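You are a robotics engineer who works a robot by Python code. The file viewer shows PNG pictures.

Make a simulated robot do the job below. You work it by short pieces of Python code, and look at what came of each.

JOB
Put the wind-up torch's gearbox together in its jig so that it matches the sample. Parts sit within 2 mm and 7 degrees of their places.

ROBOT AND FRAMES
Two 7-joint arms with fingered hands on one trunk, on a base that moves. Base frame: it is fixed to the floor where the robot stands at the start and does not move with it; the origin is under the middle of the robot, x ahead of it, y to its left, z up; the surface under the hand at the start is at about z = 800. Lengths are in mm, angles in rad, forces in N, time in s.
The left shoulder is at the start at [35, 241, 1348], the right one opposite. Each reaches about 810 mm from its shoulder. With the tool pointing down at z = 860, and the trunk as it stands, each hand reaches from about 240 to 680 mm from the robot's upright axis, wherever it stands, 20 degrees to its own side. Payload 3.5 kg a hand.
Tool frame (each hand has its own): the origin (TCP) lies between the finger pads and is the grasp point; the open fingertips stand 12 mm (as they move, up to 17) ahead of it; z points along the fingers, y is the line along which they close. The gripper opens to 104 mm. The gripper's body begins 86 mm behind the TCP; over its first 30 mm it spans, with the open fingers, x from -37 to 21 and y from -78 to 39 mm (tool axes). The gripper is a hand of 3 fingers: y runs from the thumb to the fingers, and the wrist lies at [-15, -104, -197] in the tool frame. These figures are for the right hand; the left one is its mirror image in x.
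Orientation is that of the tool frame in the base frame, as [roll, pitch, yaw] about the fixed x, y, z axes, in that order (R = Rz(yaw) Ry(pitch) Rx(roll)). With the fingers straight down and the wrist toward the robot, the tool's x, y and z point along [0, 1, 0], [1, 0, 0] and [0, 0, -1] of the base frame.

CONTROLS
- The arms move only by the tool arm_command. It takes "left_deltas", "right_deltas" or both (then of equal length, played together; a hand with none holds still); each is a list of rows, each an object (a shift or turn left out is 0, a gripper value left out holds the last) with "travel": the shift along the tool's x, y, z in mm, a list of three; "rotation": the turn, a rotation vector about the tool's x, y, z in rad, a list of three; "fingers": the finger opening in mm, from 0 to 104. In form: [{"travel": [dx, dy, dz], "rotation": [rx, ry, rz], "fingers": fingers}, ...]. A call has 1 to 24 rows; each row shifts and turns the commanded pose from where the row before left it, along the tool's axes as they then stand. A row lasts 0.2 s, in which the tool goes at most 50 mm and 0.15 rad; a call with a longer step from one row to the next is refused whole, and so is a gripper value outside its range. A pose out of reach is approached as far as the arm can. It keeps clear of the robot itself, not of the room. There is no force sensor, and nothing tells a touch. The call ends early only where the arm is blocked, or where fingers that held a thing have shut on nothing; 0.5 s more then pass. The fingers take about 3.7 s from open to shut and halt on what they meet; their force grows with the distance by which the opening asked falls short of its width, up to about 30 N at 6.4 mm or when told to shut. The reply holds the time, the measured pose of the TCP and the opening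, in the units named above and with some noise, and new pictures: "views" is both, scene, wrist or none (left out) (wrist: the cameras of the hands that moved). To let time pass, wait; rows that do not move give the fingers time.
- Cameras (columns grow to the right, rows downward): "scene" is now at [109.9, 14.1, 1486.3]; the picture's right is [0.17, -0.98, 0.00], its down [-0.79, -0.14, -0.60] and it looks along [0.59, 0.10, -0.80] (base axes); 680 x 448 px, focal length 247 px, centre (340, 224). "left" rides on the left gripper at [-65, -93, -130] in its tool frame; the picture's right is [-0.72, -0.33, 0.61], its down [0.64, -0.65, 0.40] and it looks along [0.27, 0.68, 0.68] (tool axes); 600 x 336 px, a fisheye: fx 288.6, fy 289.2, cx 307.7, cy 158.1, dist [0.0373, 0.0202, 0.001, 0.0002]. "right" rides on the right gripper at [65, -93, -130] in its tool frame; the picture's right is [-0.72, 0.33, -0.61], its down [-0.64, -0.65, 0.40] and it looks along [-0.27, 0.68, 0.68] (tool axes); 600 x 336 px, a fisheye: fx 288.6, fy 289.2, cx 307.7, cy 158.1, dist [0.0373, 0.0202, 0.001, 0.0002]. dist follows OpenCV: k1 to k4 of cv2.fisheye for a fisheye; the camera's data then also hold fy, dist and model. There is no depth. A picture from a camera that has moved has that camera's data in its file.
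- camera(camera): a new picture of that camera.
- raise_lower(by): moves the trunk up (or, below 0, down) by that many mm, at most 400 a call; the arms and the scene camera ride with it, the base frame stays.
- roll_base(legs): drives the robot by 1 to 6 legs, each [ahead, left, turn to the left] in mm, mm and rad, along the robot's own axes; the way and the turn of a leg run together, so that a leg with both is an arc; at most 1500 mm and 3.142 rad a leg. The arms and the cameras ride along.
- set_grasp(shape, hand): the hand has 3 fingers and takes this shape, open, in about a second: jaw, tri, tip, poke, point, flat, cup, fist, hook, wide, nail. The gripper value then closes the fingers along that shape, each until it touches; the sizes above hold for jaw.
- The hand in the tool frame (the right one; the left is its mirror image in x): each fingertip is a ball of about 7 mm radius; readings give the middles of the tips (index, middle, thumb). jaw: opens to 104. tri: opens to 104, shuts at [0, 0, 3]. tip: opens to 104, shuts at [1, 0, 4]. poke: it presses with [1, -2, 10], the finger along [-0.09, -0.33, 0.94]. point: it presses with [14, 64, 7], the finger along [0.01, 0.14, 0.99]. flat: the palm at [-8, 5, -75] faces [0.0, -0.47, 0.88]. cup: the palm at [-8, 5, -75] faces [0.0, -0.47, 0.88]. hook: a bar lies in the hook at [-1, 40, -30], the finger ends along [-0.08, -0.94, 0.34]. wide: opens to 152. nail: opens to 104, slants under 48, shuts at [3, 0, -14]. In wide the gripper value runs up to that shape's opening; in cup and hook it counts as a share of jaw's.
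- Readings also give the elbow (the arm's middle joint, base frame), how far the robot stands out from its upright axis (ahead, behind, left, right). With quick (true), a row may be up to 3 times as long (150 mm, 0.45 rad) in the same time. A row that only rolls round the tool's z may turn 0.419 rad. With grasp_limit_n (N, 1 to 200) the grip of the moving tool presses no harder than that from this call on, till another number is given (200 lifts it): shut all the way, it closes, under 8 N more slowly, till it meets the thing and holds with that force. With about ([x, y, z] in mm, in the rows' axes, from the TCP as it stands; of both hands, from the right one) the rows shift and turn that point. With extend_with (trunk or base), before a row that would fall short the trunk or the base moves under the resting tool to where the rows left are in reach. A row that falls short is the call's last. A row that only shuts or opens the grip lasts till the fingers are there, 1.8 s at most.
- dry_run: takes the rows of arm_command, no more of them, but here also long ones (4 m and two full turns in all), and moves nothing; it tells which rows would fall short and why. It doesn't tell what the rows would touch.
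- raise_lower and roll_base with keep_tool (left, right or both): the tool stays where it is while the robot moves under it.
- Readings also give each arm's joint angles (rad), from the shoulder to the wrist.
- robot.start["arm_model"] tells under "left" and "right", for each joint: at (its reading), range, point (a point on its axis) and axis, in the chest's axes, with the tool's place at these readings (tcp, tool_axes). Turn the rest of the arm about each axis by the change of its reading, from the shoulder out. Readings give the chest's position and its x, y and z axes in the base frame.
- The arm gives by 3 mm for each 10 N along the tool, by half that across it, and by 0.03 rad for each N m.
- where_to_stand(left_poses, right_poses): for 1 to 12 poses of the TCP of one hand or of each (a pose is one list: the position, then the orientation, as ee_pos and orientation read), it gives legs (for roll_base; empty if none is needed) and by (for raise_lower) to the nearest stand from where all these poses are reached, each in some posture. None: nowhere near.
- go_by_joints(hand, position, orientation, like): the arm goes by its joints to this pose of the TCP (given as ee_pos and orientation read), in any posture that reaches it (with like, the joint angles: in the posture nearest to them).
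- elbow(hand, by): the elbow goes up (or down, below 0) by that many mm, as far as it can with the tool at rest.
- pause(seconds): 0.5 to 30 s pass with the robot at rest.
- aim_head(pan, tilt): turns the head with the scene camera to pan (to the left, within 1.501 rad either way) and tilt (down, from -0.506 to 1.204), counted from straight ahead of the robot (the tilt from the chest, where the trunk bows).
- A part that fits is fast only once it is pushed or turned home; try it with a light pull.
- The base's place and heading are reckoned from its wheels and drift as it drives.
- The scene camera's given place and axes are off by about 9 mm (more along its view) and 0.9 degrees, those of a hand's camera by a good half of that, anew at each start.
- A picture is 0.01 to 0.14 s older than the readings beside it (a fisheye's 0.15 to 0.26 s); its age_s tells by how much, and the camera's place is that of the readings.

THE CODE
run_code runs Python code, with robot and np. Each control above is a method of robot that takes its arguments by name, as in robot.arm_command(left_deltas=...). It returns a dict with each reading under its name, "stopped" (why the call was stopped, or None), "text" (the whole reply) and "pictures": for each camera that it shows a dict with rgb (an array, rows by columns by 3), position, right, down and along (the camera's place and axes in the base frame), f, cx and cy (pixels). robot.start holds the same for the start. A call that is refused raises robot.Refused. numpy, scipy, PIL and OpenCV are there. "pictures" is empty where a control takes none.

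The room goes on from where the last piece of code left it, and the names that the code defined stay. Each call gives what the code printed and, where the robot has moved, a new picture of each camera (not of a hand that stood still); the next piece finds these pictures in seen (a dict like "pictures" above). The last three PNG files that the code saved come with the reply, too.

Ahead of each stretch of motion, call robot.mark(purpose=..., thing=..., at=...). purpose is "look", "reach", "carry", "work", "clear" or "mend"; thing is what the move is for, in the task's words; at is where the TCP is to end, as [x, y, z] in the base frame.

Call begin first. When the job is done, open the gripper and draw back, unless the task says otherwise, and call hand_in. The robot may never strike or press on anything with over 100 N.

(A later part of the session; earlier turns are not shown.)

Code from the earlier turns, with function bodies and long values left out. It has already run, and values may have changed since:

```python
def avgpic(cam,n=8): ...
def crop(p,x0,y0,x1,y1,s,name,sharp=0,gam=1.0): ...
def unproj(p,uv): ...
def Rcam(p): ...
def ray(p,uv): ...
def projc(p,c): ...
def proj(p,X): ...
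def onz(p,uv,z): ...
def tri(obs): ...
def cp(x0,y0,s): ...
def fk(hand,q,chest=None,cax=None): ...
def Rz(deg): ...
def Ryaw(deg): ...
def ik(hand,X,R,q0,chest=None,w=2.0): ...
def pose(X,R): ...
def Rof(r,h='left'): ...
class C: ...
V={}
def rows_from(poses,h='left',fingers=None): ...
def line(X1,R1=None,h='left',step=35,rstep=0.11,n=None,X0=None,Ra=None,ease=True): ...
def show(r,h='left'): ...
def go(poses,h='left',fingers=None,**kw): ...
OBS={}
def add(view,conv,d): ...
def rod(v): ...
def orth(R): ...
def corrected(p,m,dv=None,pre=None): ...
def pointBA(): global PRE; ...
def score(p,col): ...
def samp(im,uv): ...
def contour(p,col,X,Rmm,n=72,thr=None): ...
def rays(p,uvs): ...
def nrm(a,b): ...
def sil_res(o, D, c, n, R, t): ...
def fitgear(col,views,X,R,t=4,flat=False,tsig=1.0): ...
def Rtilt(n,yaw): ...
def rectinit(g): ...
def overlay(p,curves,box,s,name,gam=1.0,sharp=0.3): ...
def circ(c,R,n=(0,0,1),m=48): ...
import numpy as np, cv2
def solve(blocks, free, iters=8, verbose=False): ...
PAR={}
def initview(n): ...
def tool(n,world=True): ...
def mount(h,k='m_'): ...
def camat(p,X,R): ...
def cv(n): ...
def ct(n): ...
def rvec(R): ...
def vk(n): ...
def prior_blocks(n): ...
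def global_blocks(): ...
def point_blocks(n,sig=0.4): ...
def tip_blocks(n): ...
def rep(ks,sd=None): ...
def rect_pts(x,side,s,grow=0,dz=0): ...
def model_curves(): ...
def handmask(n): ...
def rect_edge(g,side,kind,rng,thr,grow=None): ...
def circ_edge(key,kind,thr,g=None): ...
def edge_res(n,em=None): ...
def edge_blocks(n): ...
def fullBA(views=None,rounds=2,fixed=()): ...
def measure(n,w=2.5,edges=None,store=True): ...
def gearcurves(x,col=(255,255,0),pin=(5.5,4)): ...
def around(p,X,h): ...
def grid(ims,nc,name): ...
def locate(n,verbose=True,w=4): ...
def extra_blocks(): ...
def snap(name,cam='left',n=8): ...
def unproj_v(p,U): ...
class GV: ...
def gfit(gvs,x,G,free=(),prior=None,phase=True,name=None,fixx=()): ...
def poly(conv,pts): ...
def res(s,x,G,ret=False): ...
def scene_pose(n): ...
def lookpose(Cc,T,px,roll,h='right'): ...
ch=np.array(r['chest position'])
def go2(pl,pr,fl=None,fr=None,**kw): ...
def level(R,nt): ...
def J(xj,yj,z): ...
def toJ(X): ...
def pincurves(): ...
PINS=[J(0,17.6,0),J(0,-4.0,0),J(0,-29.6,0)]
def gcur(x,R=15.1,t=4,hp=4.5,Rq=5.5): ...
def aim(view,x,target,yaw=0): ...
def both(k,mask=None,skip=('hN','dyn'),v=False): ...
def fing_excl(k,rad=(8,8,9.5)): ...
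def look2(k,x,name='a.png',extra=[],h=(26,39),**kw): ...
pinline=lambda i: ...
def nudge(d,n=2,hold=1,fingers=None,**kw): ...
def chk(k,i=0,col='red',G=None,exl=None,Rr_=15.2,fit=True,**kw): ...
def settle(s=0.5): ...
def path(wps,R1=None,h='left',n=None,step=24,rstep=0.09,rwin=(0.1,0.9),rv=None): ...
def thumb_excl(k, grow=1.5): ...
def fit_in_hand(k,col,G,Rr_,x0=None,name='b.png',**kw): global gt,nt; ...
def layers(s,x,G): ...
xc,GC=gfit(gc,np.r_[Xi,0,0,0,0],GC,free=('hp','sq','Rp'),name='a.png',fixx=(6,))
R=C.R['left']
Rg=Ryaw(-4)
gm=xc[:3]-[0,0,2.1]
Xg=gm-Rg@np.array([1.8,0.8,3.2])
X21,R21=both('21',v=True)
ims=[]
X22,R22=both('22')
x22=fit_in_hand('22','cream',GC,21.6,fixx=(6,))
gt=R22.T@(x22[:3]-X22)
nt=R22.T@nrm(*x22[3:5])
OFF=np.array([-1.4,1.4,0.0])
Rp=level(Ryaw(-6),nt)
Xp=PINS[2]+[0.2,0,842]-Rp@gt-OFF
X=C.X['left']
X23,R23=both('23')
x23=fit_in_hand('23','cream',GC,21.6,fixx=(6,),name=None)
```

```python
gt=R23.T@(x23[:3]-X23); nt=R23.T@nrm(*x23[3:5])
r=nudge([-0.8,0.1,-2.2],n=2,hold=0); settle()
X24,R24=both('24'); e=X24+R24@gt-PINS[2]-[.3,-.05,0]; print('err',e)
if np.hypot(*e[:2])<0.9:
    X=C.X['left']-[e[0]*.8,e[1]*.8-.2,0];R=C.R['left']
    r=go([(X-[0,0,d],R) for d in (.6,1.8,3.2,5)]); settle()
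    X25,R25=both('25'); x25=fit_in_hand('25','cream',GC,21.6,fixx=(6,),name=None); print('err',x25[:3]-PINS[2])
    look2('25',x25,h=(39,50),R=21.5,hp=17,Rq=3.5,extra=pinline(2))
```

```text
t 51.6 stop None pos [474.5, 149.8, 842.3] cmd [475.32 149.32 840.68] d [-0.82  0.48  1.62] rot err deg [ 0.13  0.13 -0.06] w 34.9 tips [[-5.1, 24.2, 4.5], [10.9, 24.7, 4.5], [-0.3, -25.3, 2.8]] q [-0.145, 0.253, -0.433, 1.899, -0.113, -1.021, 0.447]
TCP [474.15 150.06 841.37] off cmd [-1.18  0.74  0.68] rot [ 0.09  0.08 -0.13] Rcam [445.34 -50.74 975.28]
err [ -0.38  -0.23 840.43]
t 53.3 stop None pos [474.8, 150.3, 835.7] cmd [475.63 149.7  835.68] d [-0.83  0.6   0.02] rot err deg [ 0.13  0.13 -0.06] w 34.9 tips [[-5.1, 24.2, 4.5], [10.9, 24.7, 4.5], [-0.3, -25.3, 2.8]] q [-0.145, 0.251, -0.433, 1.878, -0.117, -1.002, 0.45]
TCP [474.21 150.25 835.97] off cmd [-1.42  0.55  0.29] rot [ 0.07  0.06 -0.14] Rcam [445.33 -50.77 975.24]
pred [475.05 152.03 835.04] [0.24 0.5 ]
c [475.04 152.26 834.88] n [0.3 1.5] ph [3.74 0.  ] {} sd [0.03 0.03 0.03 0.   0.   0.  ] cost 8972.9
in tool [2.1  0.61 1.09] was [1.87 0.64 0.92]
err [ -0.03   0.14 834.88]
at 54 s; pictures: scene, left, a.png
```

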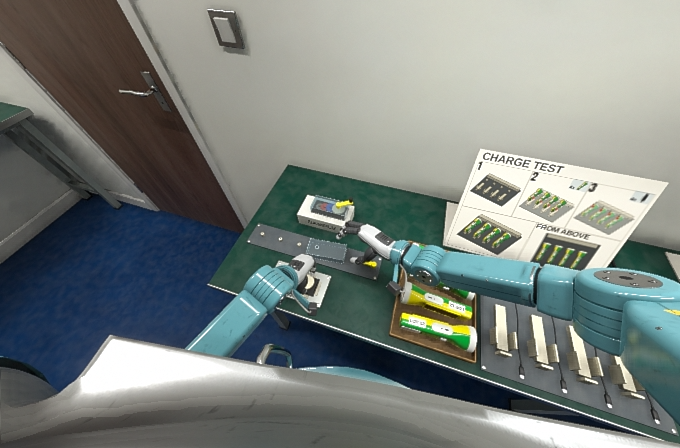

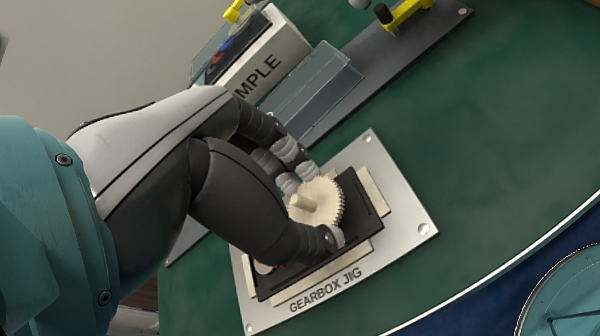

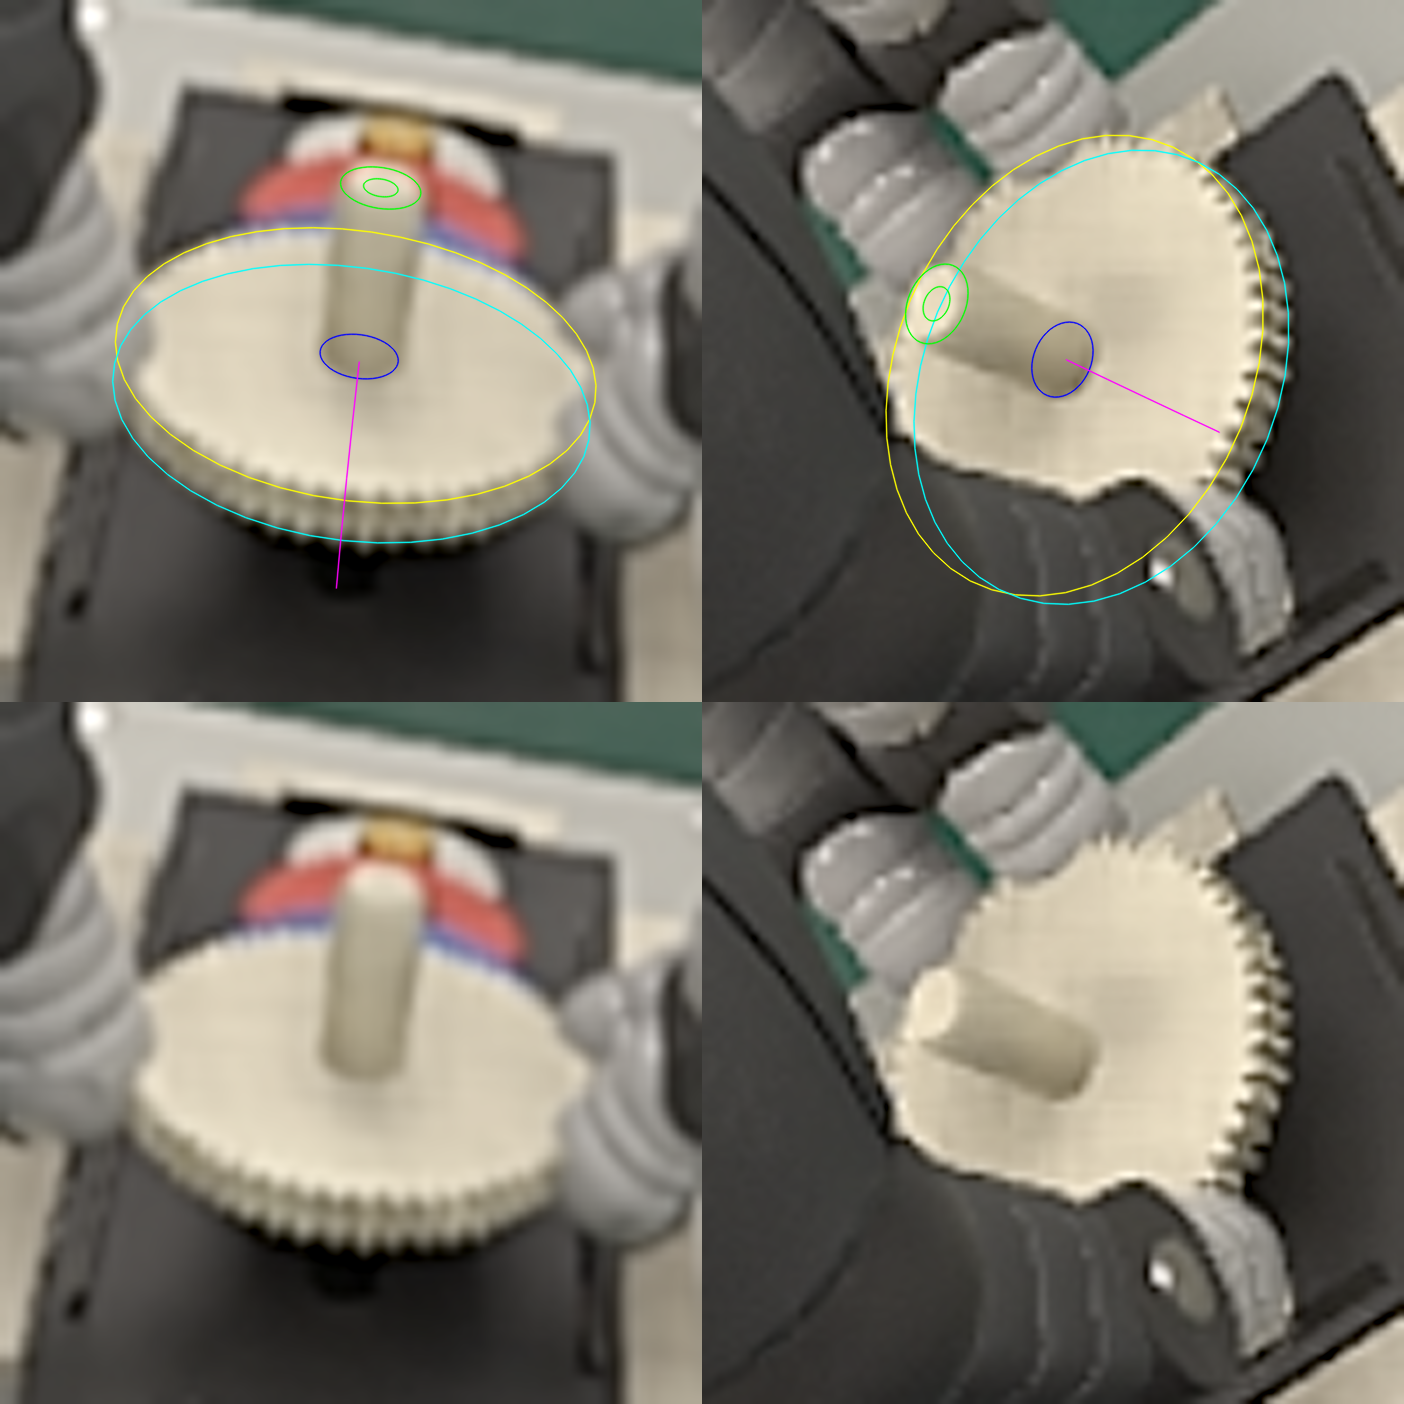

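```python
robot.mark(purpose='work',thing='cream gear',at=(C.X['left']+[0.2,0,-7.4]).tolist())
r=nudge([0.2,0,-7.4],n=5,hold=0); settle()
X26,R26=both('26'); x26=fit_in_hand('26','cream',GC,21.6,fixx=(6,),name=None); print('err',x26[:3]-PINS[2])
look2('26',x26,h=(39,50),R=21.5,hp=17,Rq=3.5,extra=pinline(2))
rep(['r_b','r_c','p_samphub','p_sampknob','p_hub','p_knob','p_hole'])
crop(V['L8'],245,0,365,75,11,'b.png',.7,.8); crop(V['L3'],295,0,450,105,9,'c.png',.7,.8);
```

```text
t 55.3 stop None pos [475.9, 150.9, 828.4] cmd [475.83 149.7  828.28] d [0.07 1.2  0.12] rot err deg [ 0.13  0.13 -0.06] w 35.0 tips [[-5.1, 24.2, 4.5], [10.7, 24.3, 3.9], [-0.3, -25.3, 2.8]] q [-0.145, 0.248, -0.433, 1.854, -0.12, -0.976, 0.452]
TCP [474.25 150.86 828.97] off cmd [-1.58  1.17  0.69] rot [ 0.09  0.02 -0.13] Rcam [445.27 -50.84 975.23]
pred [475.09 152.65 828.04] [0.2  0.48]
c [474.81 152.86 828.38] n [0.4 0.6] ph [3.65 0.  ] {} sd [0.03 0.02 0.03 0.   0.   0.  ] cost 10133.4
in tool [2.05 0.34 0.58] was [1.87 0.64 0.92]
err [ -0.26   0.74 828.38]
r_b [721.7  143.86 848.5   -8.86  45.08  84.51] +- [0. 0. 0. 0. 0. 0.]
r_c [588.01 118.32 830.16  -2.92  26.68  57.62] +- [0. 0. 0. 0. 0. 0.]
p_samphub [716.03 102.02 891.98] +- [0. 0. 0.]
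p_sampknob [732.15  65.   906.78] +- [0. 0. 0.]
p_hub [563.04 -28.79 824.35] +- [0. 0. 0.]
p_knob [569.51  11.39 839.49] +- [0. 0. 0.]
p_hole [589.71 147.68 830.11] +- [0. 0. 0.]
at 56 s; pictures: scene, left, a.png, b.png, c.png
```

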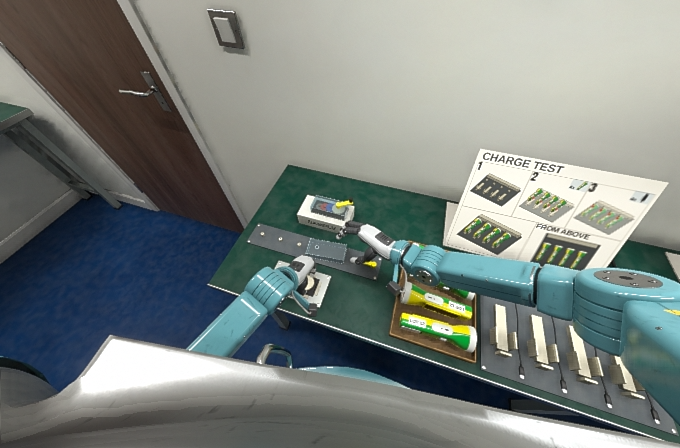

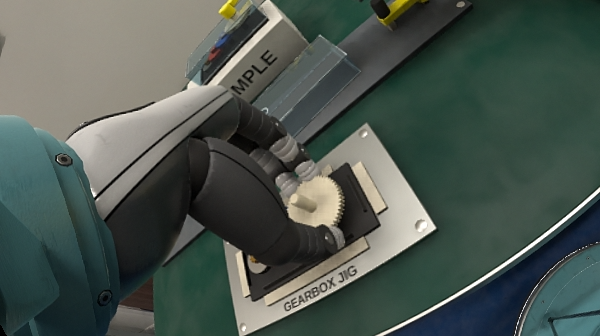

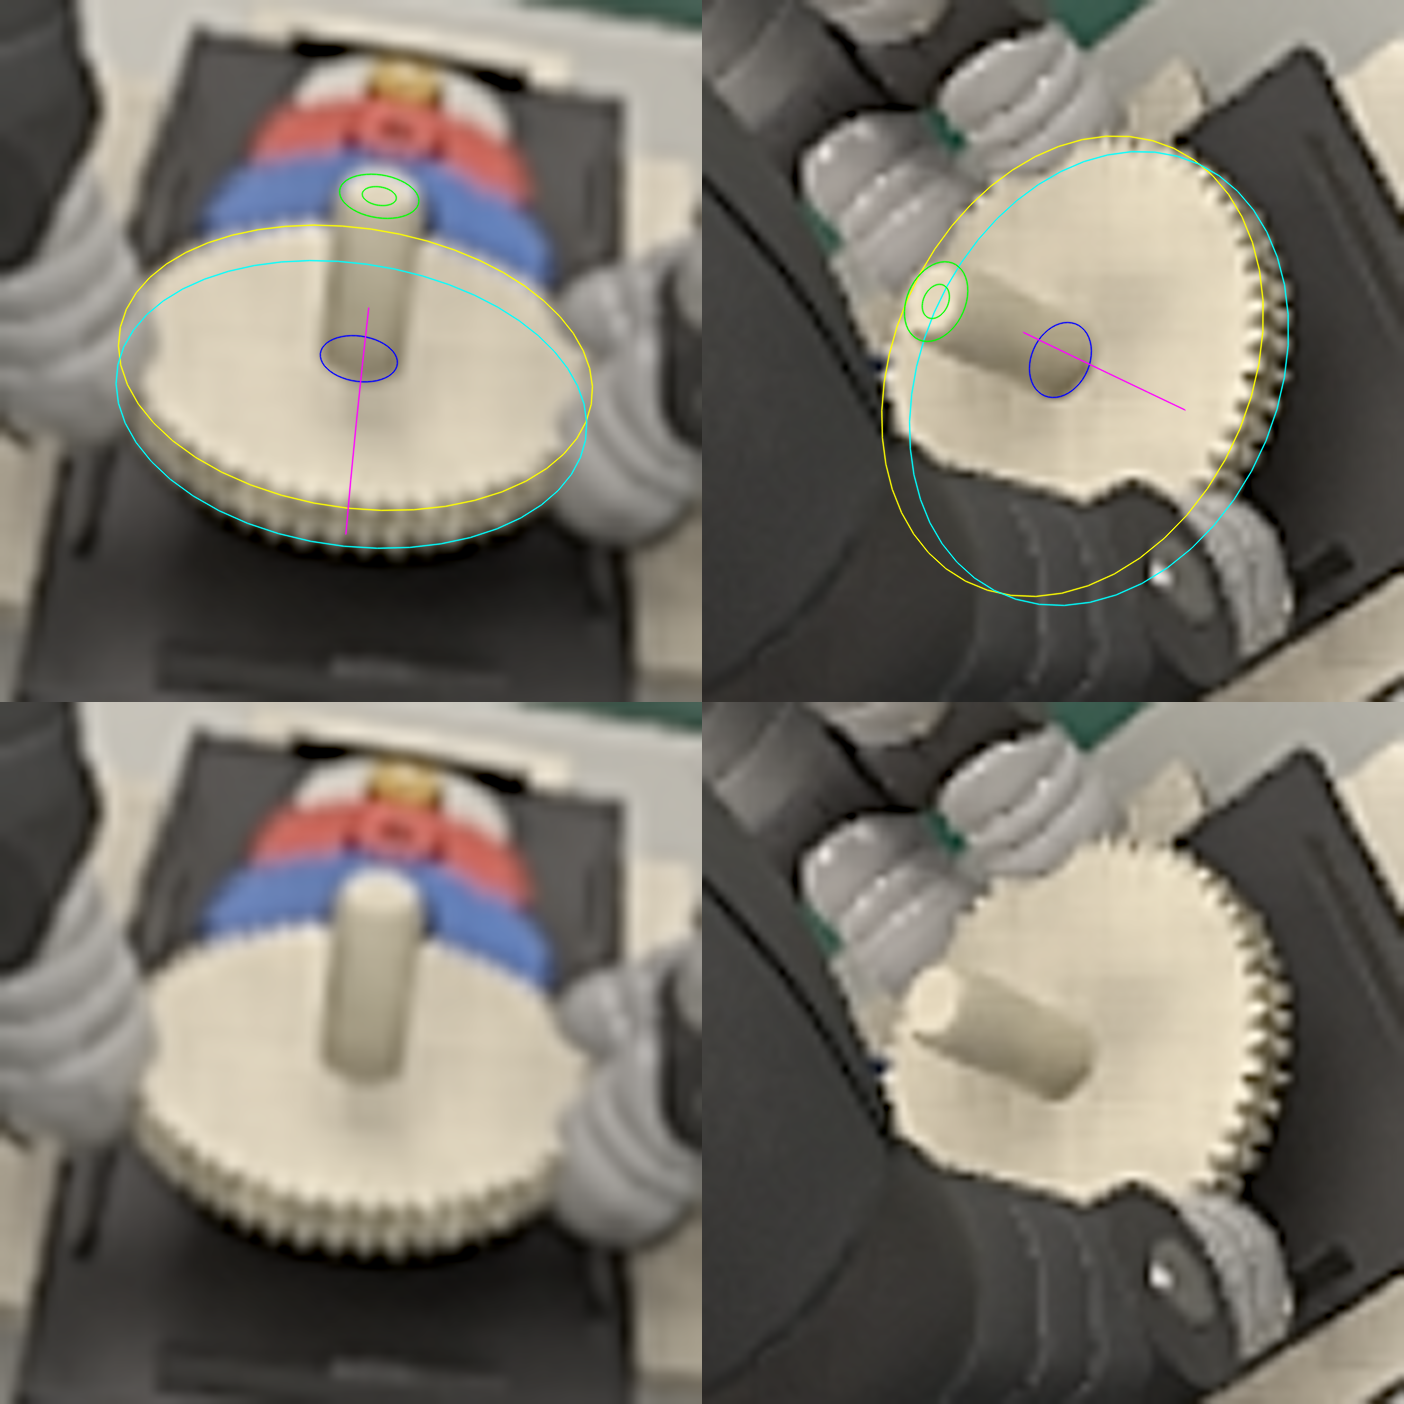

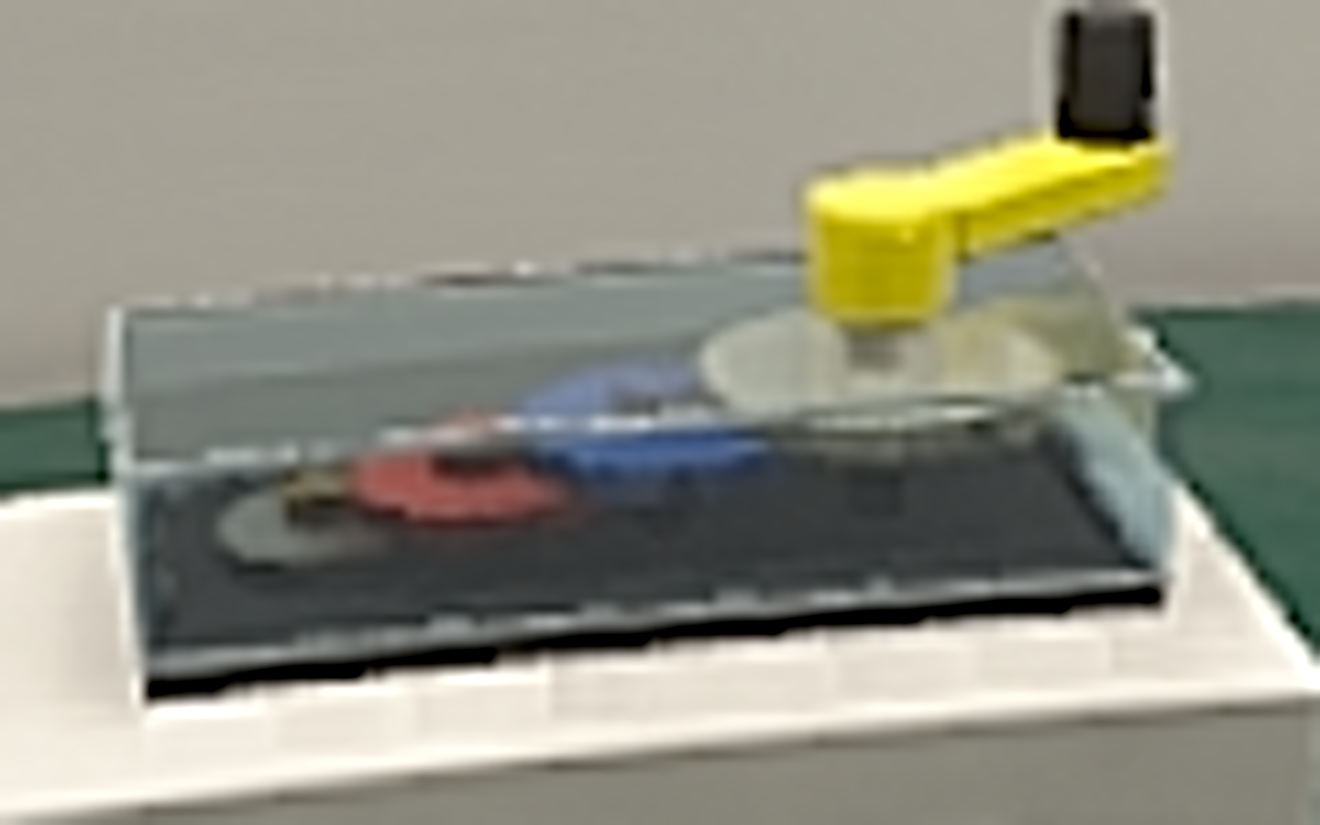

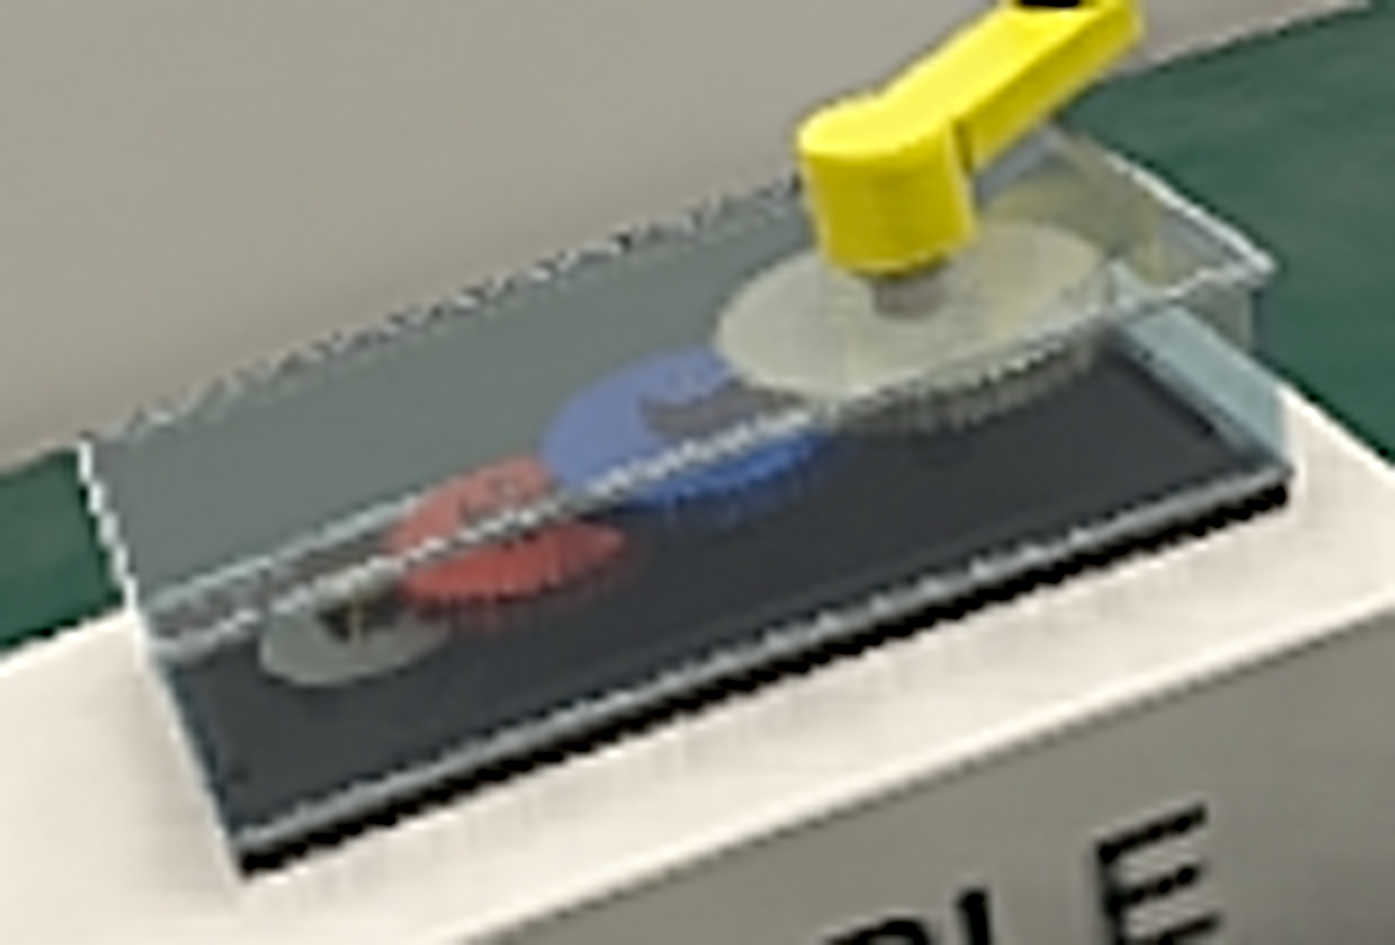

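```python
XR,RR=lookpose(np.array([400,-290,1085.]),(478,170,830),(130,195),-5); print(XR)
pr=line(XR,RR,'right',n=7)
print(robot.dry_run(right_deltas=rows_from(pr,'right'))['text'])
X=C.X['left'].copy();R=C.R['left']
robot.mark(purpose='clear',thing='cream gear',at=(X+[3,0,38]).tolist())
r=go([(X,R)],fingers=48)
pl=[(X+d,R) for d in np.array([[0,0,2],[0,0,6],[0,0,12],[0,0,19],[0,0,26],[1,0,32],[4,-1,38]])]
r=go2(pl,pr,72,None)
cvx=PAR['r_c']; Rg=Ryaw(np.degrees(cvx[3])); gm=np.r_[cvx[:2],821.5]; Xg=gm-Rg@np.array([1.5,0.8,3.4]); OFF=np.array([-1.3,0.7,0.2])
robot.mark(purpose='reach',thing='cover',at=Xg.tolist())
r=go(path([C.X['left']+[15,-4,10],Xg-OFF+[-4,1,50],Xg-OFF+[0,0,22],Xg-OFF],Rg,n=9,rwin=(0,.7)),fingers=72); settle()
X27,R27=both('27',v=True); print('cover in tool',R27.T@(gm-X27))
overlay(cv('L27'),model_curves(),(200,0,600,336),3,'a.png');
p=cv('R27');overlay(p,gcur(np.r_[PINS[2]+[0,0,828.7],0,0],R=21.5,hp=17,Rq=3.5),around(p,PINS[1]+[0,0,824],35),12,'b.png',.8,1);
```

```text
[ 514.43 -184.84 1006.61]
every row is in reach
right fingertips at the last pose, as now bent (base frame): [[534.0, -161.0, 1026.0], [547.0, -170.0, 1018.0], [487.0, -203.0, 985.0]]
t 56.9 stop None pos [474.6, 151.6, 828.8] cmd [475.83 149.7  828.28] d [-1.23  1.9   0.52] rot err deg [ 0.13  0.19 -0.06] w 46.2 tips [[-5.7, 29.4, 4.5], [10.9, 31.3, 4.3], [1.0, -31.4, 2.8]] q [-0.145, 0.248, -0.433, 1.852, -0.12, -0.976, 0.452]
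t 58.8 stop None pos [478.6, 151.5, 865.3] cmd [479.83 148.7  866.28] d [-1.23  2.8  -0.98] rot err deg [ 0.13  0.13 -0.06] w 71.1 tips [[-5.8, 43.4, 3.5], [11.9, 42.9, 4.8], [1.0, -44.4, 3.0]] q [-0.124, 0.272, -0.436, 1.972, -0.089, -1.107, 0.445]
t 58.8 stop None pos [514.8, -185.8, 1005.2] cmd [ 514.43 -184.84 1006.61] d [ 0.37 -0.96 -1.41] rot err deg [-0.04  0.06  0.11] w 59.6 tips [[5.4, 36.2, 4.2], [-11.6, 37.4, 4.4], [-0.3, -38.4, 2.6]] q [1.367, 1.107, -2.196, 1.74, 0.716, 0.578, 0.867]
t 61.2 stop None pos [587.4, 117.1, 823.4] cmd [588.44 116.17 824.7 ] d [-1.04  0.93 -1.3 ] rot err deg [-0.1   0.27  0.07] w 71.1 tips [[-5.8, 43.4, 3.5], [11.9, 42.9, 4.8], [0.9, -44.1, 3.0]] q [0.316, 0.23, -0.691, 1.424, -0.049, -0.977, 0.707]
L27 TCP [586.38 117.85 823.77] +- [0.02 0.03 0.04] off cmd [-2.06  1.68 -0.93] rot [-0.09  0.15 -0.06] off read [-1.02  0.65  0.07]
    jF:28 0.08/0.06 jR:12 0.13/0.03 bN:12 -0.05/0.12 bR:6 0.10/0.10 sN:96 0.01/0.03 sL:10 0.03/0.02 sR:22 0.08/0.04 sF:35 -0.03/0.03 cF:12 -0.10/0.05 cN:25 -0.01/0.07 cL:4 0.11/0.07 cR:18 -0.48/0.08
R27 TCP [ 514.5  -184.89 1006.11] +- [0.28 0.35 0.33] off cmd [ 0.08 -0.05 -0.5 ] rot [-0.12  0.03  0.01] off read [-0.3   1.01  0.91]
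    jF:12 -0.15/0.04 jN:12 -0.30/0.09 jL:11 -0.12/0.13 jR:15 -0.57/0.11 hF:6 0.29/0.07 hRfence:6 0.15/0.04 bN:9 0.04/0.01 bL:8 -0.37/0.18 bR:5 -0.11/0.23 sN:20 0.08/0.03 sL:6 0.06/0.14 sR:12 -0.23/0.04 sF:11 -0.17/0.05 cR:8 -0.22/0.08
TCP [586.38 117.85 823.77] off cmd [-2.06  1.68 -0.93] rot [-0.09  0.15 -0.06] Rcam [ 400.13 -289.89 1084.79]
cover in tool [0.56 1.61 2.27]
at 62 s; pictures: scene, right, left, a.png, b.png
```

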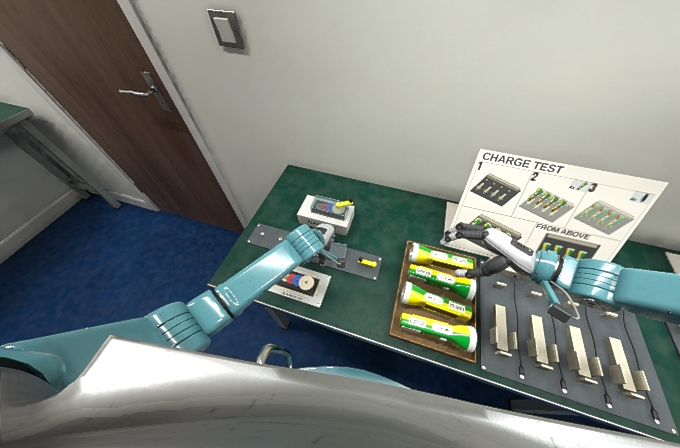

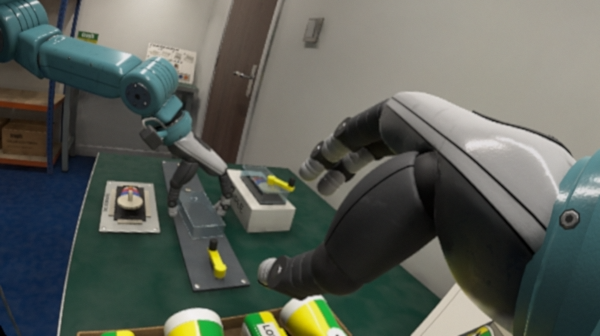

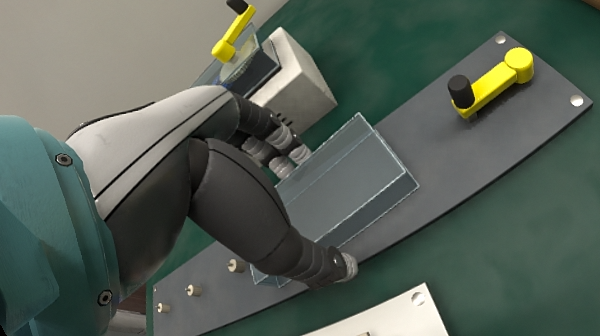

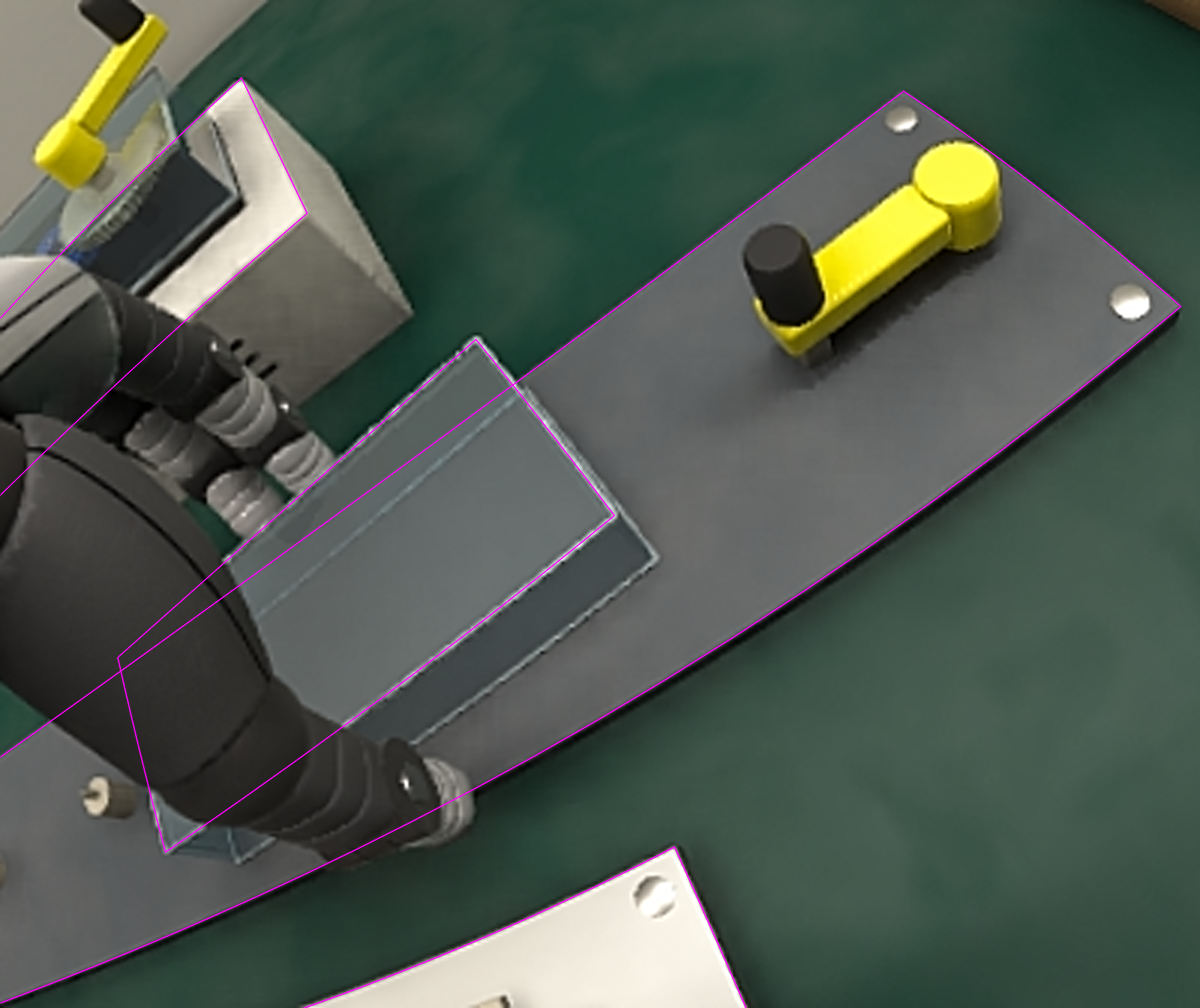

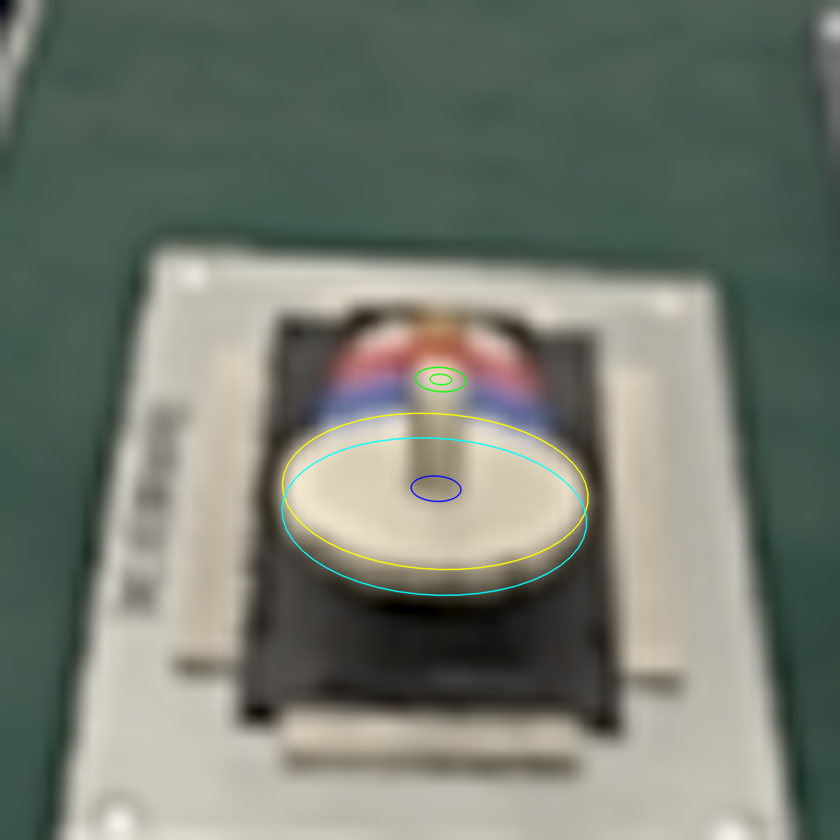

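```python
X=C.X['left']+[0.8,0,0.8]
r=go([(X,C.R['left']),(X,C.R['left'])],fingers=[66,40],grasp_limit_n=12); settle()
CW,CL=PAR['r_c'][4:6]; PAR['cov']=np.r_[PAR['r_c'][:3],0,0,PAR['r_c'][3]]; PAR['covh']=np.array([24.0,0.])
def covT(x=None):
    x=PAR['cov'] if x is None else x; return x[:3],rod([x[3],x[4],0])@rod([0,0,x[5]])
def cov_edge(side,bot):
    def f(s):
        X,m,t=rect_pts(np.array([0,0,0,0,CW,CL]),side,s,PAR['covh'][1]*bot,-PAR['covh'][0]*bot);c,R=covT()
        return c+X@R.T,m@R.T,t@R.T
    return dict(name='k'+side+'tb'[bot],f=f,keys=['cov','covh'],kind='ridge',rng=[(-.93,.93)],thr=8,g='k',grow=None)
CE=[cov_edge(s_,b) for s_ in 'FNLR' for b in(0,1)]
def covfit(views,free=('cov',),w=(3,1.5),prior=None,skip=()):
    for ww in w:
        B=[];ems={}
        for n in views:
            ems[n]=em=measure(n,ww,[e for e in CE if e['name'] not in skip],False)
            if em: B.append(((lambda n=n,em=em:np.concatenate(edge_res(n,em))/(.3 if n[0]=='L' else .6)),['cov','covh'],1.2))
        if prior: B.append((prior,['cov'],0))
        sd=solve(B,list(free),iters=15)
    x=PAR['cov'];print('cover',x[:3],np.degrees(x[3:]),'+-',sd.get('cov',np.zeros(6))*[1,1,1,57,57,57],PAR['covh'])
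    for n in views: print('  ',n,' '.join('%s:%d %.2f/%.2f'%(e[0]['name'],len(r_),np.median(r_),np.median(np.abs(r_-np.median(r_)))) for e,r_ in zip(ems[n],edge_res(n,ems[n]))))
    return x.copy()
for n in('L21','L3','L4b','L2'): V[n].setdefault('skip',[])
cov0=covfit(['L2','L3','L4b','L8','L21','R8'],('cov','covh'))
c,R=covT(); HOLE=R.T@(tri([(cv('L21'),np.array([480.0,69.3])),(cv('L3'),OBS['L3']['hole']),(cv('L2'),OBS['L2']['hole']),(cv('R1'),OBS['R1']['hole'])])[0]-c); print('hole in cover',HOLE,R.T@(PAR['p_hole']-c))
cov27=covfit(['L27'],skip=('kRb',))
X28,R28=both('28',skip=('hN','dyn','c','h'))
cov28=covfit(['L28'],skip=('kRb',))
def covcurves():
    c,R=covT(); return [(e['f'](np.linspace(-1,1,20))[0],(255,0,255),1) for e in CE]+[(circ(c+R@[0,29.5,0],5,R[:,2],24),(255,0,0),1)]
overlay(cv('L28'),covcurves(),(230,90,450,310),5,'a.png');
```

```text
t 63.1 stop None pos [588.2, 117.7, 824.3] cmd [589.24 116.17 825.5 ] d [-1.04  1.53 -1.2 ] rot err deg [ 0.01  0.15 -0.11] w 49.1 tips [[-6.3, 32.1, 3.4], [11.0, 33.3, 2.7], [-0.4, -31.6, 3.5]] q [0.318, 0.23, -0.689, 1.426, -0.045, -0.979, 0.703]
cover [587.98 118.34 830.22] [ 0.03 -0.11 -2.92] +- [0.03 0.02 0.05 0.04 0.04 0.03] [22.41  0.11]
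   L2 kFt:25 0.14/0.07 kFb:20 -0.03/0.07 kNt:28 0.08/0.08 kNb:26 -0.08/0.04 kLt:10 0.13/0.06 kLb:10 0.03/0.05 kRt:11 -0.10/0.05 kRb:10 -0.07/0.04
   L3 kFt:32 -0.03/0.04 kFb:29 -0.05/0.04 kNt:36 -0.03/0.04 kNb:34 -0.04/0.08 kLt:16 -0.01/0.06 kLb:15 0.14/0.04 kRt:15 -0.04/0.08 kRb:14 0.07/0.07
   L4b kFt:36 -0.02/0.06 kFb:31 -0.01/0.05 kNt:41 -0.02/0.06 kNb:38 -0.01/0.05 kLt:17 -0.00/0.06 kLb:16 0.14/0.11 kRt:16 -0.06/0.09 kRb:16 0.04/0.08
   L8 kFt:24 0.38/0.20 kFb:11 -0.28/0.09 kNt:27 0.03/0.10 kNb:24 0.02/0.14 kLt:9 -0.10/0.02 kRt:8 0.23/0.09
   L21 kFt:26 -0.13/0.06 kFb:33 0.01/0.03 kNt:40 -0.02/0.02 kNb:37 -0.06/0.04 kLt:20 -0.14/0.04 kLb:19 -0.00/0.04 kRb:6 0.13/0.06
   R8 kFt:12 0.03/0.11 kFb:4 -0.03/0.04 kNt:23 0.13/0.06 kNb:23 0.06/0.10 kLt:6 0.10/0.07 kLb:11 0.17/0.41 kRb:12 0.05/0.11
hole in cover [ 0.13 29.36 -0.24] [ 0.24 29.39 -0.13]
cover [587.87 118.04 830.38] [ 0.01 -0.02 -2.95] +- [0.09 0.04 0.12 0.14 0.08 0.1 ] [22.41  0.11]
   L27 kFt:13 0.00/0.08 kFb:24 -0.00/0.03 kNt:25 -0.01/0.05 kNb:24 -0.00/0.05 kLt:4 0.02/0.06 kRt:18 -0.01/0.07
TCP [587.31 117.99 824.83] off cmd [-1.92  1.82 -0.67] rot [-0.06  0.13 -0.07] Rcam [ 400.07 -289.92 1084.82]
cover [587.72 118.12 830.4 ] [ 0.28  0.11 -2.93] +- [0.09 0.04 0.13 0.15 0.09 0.1 ] [22.41  0.11]
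   L28 kFt:13 -0.04/0.07 kFb:16 0.07/0.07 kNt:21 -0.02/0.04 kNb:22 0.06/0.07 kLt:4 -0.09/0.11 kRt:18 -0.02/0.06
at 64 s; pictures: scene, left, a.png
```

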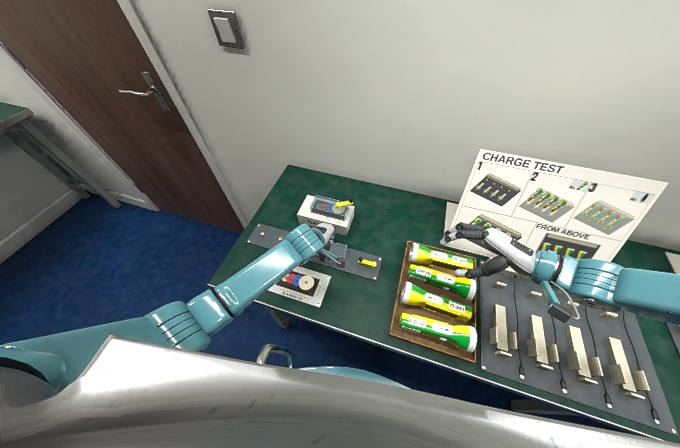

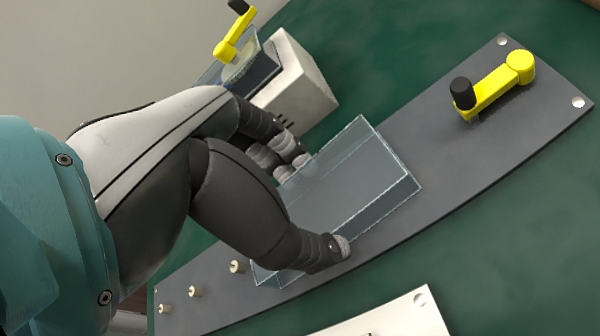

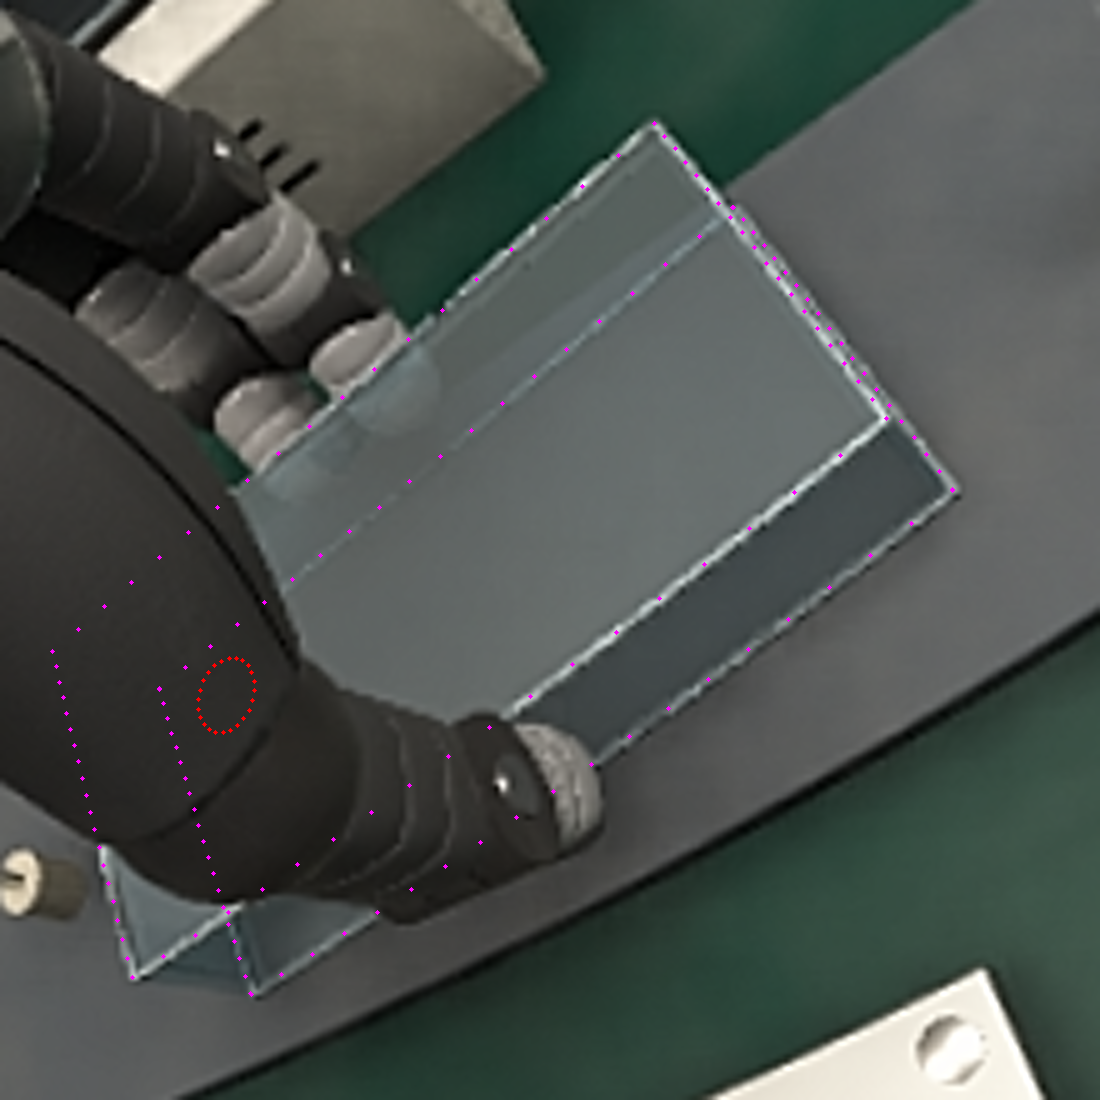

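```python
c,R=covT(cov28); ctool=R28.T@(c-X28); Rtool=R28.T@R
def sampJ(yj,z): return np.r_[PAR['p_samphub'][:2]+rod([0,0,PAR['r_j'][3]])[:2,:2]@[0,yj],z]
PAR['cov']=np.r_[sampJ(29.5,877),0,0,PAR['r_j'][3]]
covS=covfit(['L1','L2','L3','L4b','L8','L7'],skip=('kFb','kLb','kRb','kFt'),w=(2,1.2),prior=lambda:PAR['cov'][3:5]/1e-4)
print('sample cover top over box',covS[2]-PAR['r_b'][2],'-> jig',covS[2]-PAR['r_b'][2]+PAR['r_j'][2])
dz=PAR['r_b'][2]-PAR['r_j'][2]
cu=covcurves()[:-1]+[(circ(sampJ(y,z+dz),R_),(255,255,0)) for y,z,R_ in[(0,828.6,21.5),(25.6,824.25,17.5),(47.2,819.8,15.1)]]
overlay(cv('L3'),cu,(295,0,450,105),9,'a.png',.8,.5);
yawJ=np.degrees(PAR['r_j'][3]); Rc_t=Rz(yawJ-180); Rp=Rc_t@Rtool.T
CT=J(0,-0.1,0)
Xp=CT+[0,0,878]-Rp@ctool-OFF
X=C.X['left'].copy()
ang=-np.radians(-(yawJ-180)+np.degrees(cov28[5]))
pl=path([X+[0,0,28],X+[-20,10,56],Xp+[8,-4,8],Xp],n=24,rwin=(.12,1),rv=-C.R['left'][:,2]*ang)
print(Xp,np.degrees(ang),np.degrees(rvec(pl[-1][1]@Rp.T)),max(np.linalg.norm(w['rotation']) for w in rows_from(pl)))
print(robot.dry_run(left_deltas=rows_from(pl))['text'])
print(robot.dry_run(left_deltas=rows_from(pl[1::2]+[(Xp-[0,0,52],Rp)]))['text'])
q=np.array(C.last['left_joint angles'])
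for Xa,Ra in pl[1::2]+[(Xp-[0,0,52],Rp)]:
    q,e=ik('left',Xa,Ra,q,ch); P=fk('left',q,ch)[2]; print(Xa,q,round(e,1),P[3],P[5])
```

```text
cover [721.31 130.33 877.12] [ 0.    0.   -9.24] +- [0.18 0.07 0.1  0.01 0.01 0.08] [22.41  0.11]
   L1 kNt:9 0.46/0.18 kLt:6 -0.48/0.47
   L2 kNt:11 0.39/0.15 kNb:23 0.36/0.04 kLt:3 -0.13/0.11
   L3 kNt:11 0.38/0.31 kNb:30 -0.08/0.05 kLt:6 -0.11/0.11 kRt:6 -0.19/0.12
   L4b kNt:9 0.53/0.15 kNb:32 -0.19/0.06 kLt:5 -0.02/0.23
   L8 kNt:10 0.42/0.49 kNb:22 0.07/0.03 kLt:4 -0.03/0.26 kRt:3 -0.04/0.03
   L7 kNt:12 0.46/0.18 kNb:30 -0.15/0.07 kLt:5 0.03/0.10 kRt:6 -0.10/0.05
sample cover top over box 28.62314628734009 -> jig 834.2761888423211
[481.32 180.69 872.23] -185.91831586967936 [-0.34  0.06  0.07] 0.18429670077660631
every row is in reach
left fingertips at the last pose, as now bent (base frame): [[449.0, 193.0, 868.0], [445.0, 176.0, 868.0], [511.0, 177.0, 869.0]]
every row is in reach
left fingertips at the last pose, as now bent (base frame): [[449.0, 193.0, 816.0], [445.0, 176.0, 816.0], [511.0, 177.0, 817.0]]
[589.12 116.22 831.31] [ 0.32  0.23 -0.69  1.45 -0.05 -1.    0.7 ] 0.0 [ 255.22  290.62 1067.8 ] [ 485.67  136.6  1028.63]
[588.3  116.63 841.33] [ 0.34  0.29 -0.72  1.49  0.07 -0.98  0.59] 0.0 [ 259.63  307.08 1073.01] [ 487.82  148.63 1038.65]
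[585.53 118.02 854.42] [ 0.41  0.4  -0.78  1.53  0.33 -0.91  0.35] 0.0 [ 272.45  338.25 1088.21] [ 496.11  173.92 1051.73]
[578.6  121.49 868.33] [ 0.49  0.51 -0.86  1.54  0.67 -0.85 -0.01] 0.0 [ 287.92  366.54 1109.02] [ 509.67  201.29 1065.65]
[565.29 129.1  876.77] [ 0.55  0.56 -0.89  1.5   1.04 -0.88 -0.5 ] 0.0 [ 298.52  381.65 1124.31] [ 526.5   227.16 1074.08]
[549.71 138.62 880.03] [ 0.61  0.56 -0.88  1.41  1.31 -1.03 -0.99] 0.0 [ 310.07  381.36 1132.15] [ 547.8   244.08 1077.33]
[533.99 148.45 880.89] [ 0.68  0.53 -0.91  1.29  1.45 -1.24 -1.38] 0.0 [ 327.05  372.1  1139.5 ] [ 570.14  247.56 1078.17]
[519.01 157.91 880.56] [ 0.75  0.48 -0.97  1.19  1.5  -1.44 -1.7 ] 0.0 [ 345.19  358.22 1147.31] [ 588.09  237.65 1077.83]
[505.45 166.37 879.54] [ 0.81  0.44 -1.06  1.12  1.49 -1.6  -1.98] 0.0 [ 359.81  343.86 1154.06] [ 597.55  217.86 1076.81]
[494.07 173.35 877.74] [ 0.86  0.4  -1.15  1.1   1.45 -1.71 -2.2 ] 0.0 [ 369.31  332.25 1158.62] [ 597.65  193.56 1075.  ]
[485.73 178.29 875.1 ] [ 0.88  0.37 -1.24  1.11  1.39 -1.78 -2.38] 0.0 [ 374.87  324.   1161.25] [ 590.91  169.76 1072.35]
[481.32 180.69 872.23] [ 0.9   0.35 -1.31  1.13  1.34 -1.82 -2.52] 0.0 [ 378.56  317.55 1162.89] [ 582.21  149.72 1069.48]
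[481.32 180.69 820.23] [ 0.87  0.24 -1.35  0.87  1.29 -1.71 -2.66] 0.0 [ 376.21  284.75 1149.54] [ 581.95  148.44 1017.41]
at 64 s; pictures: scene, a.png
```

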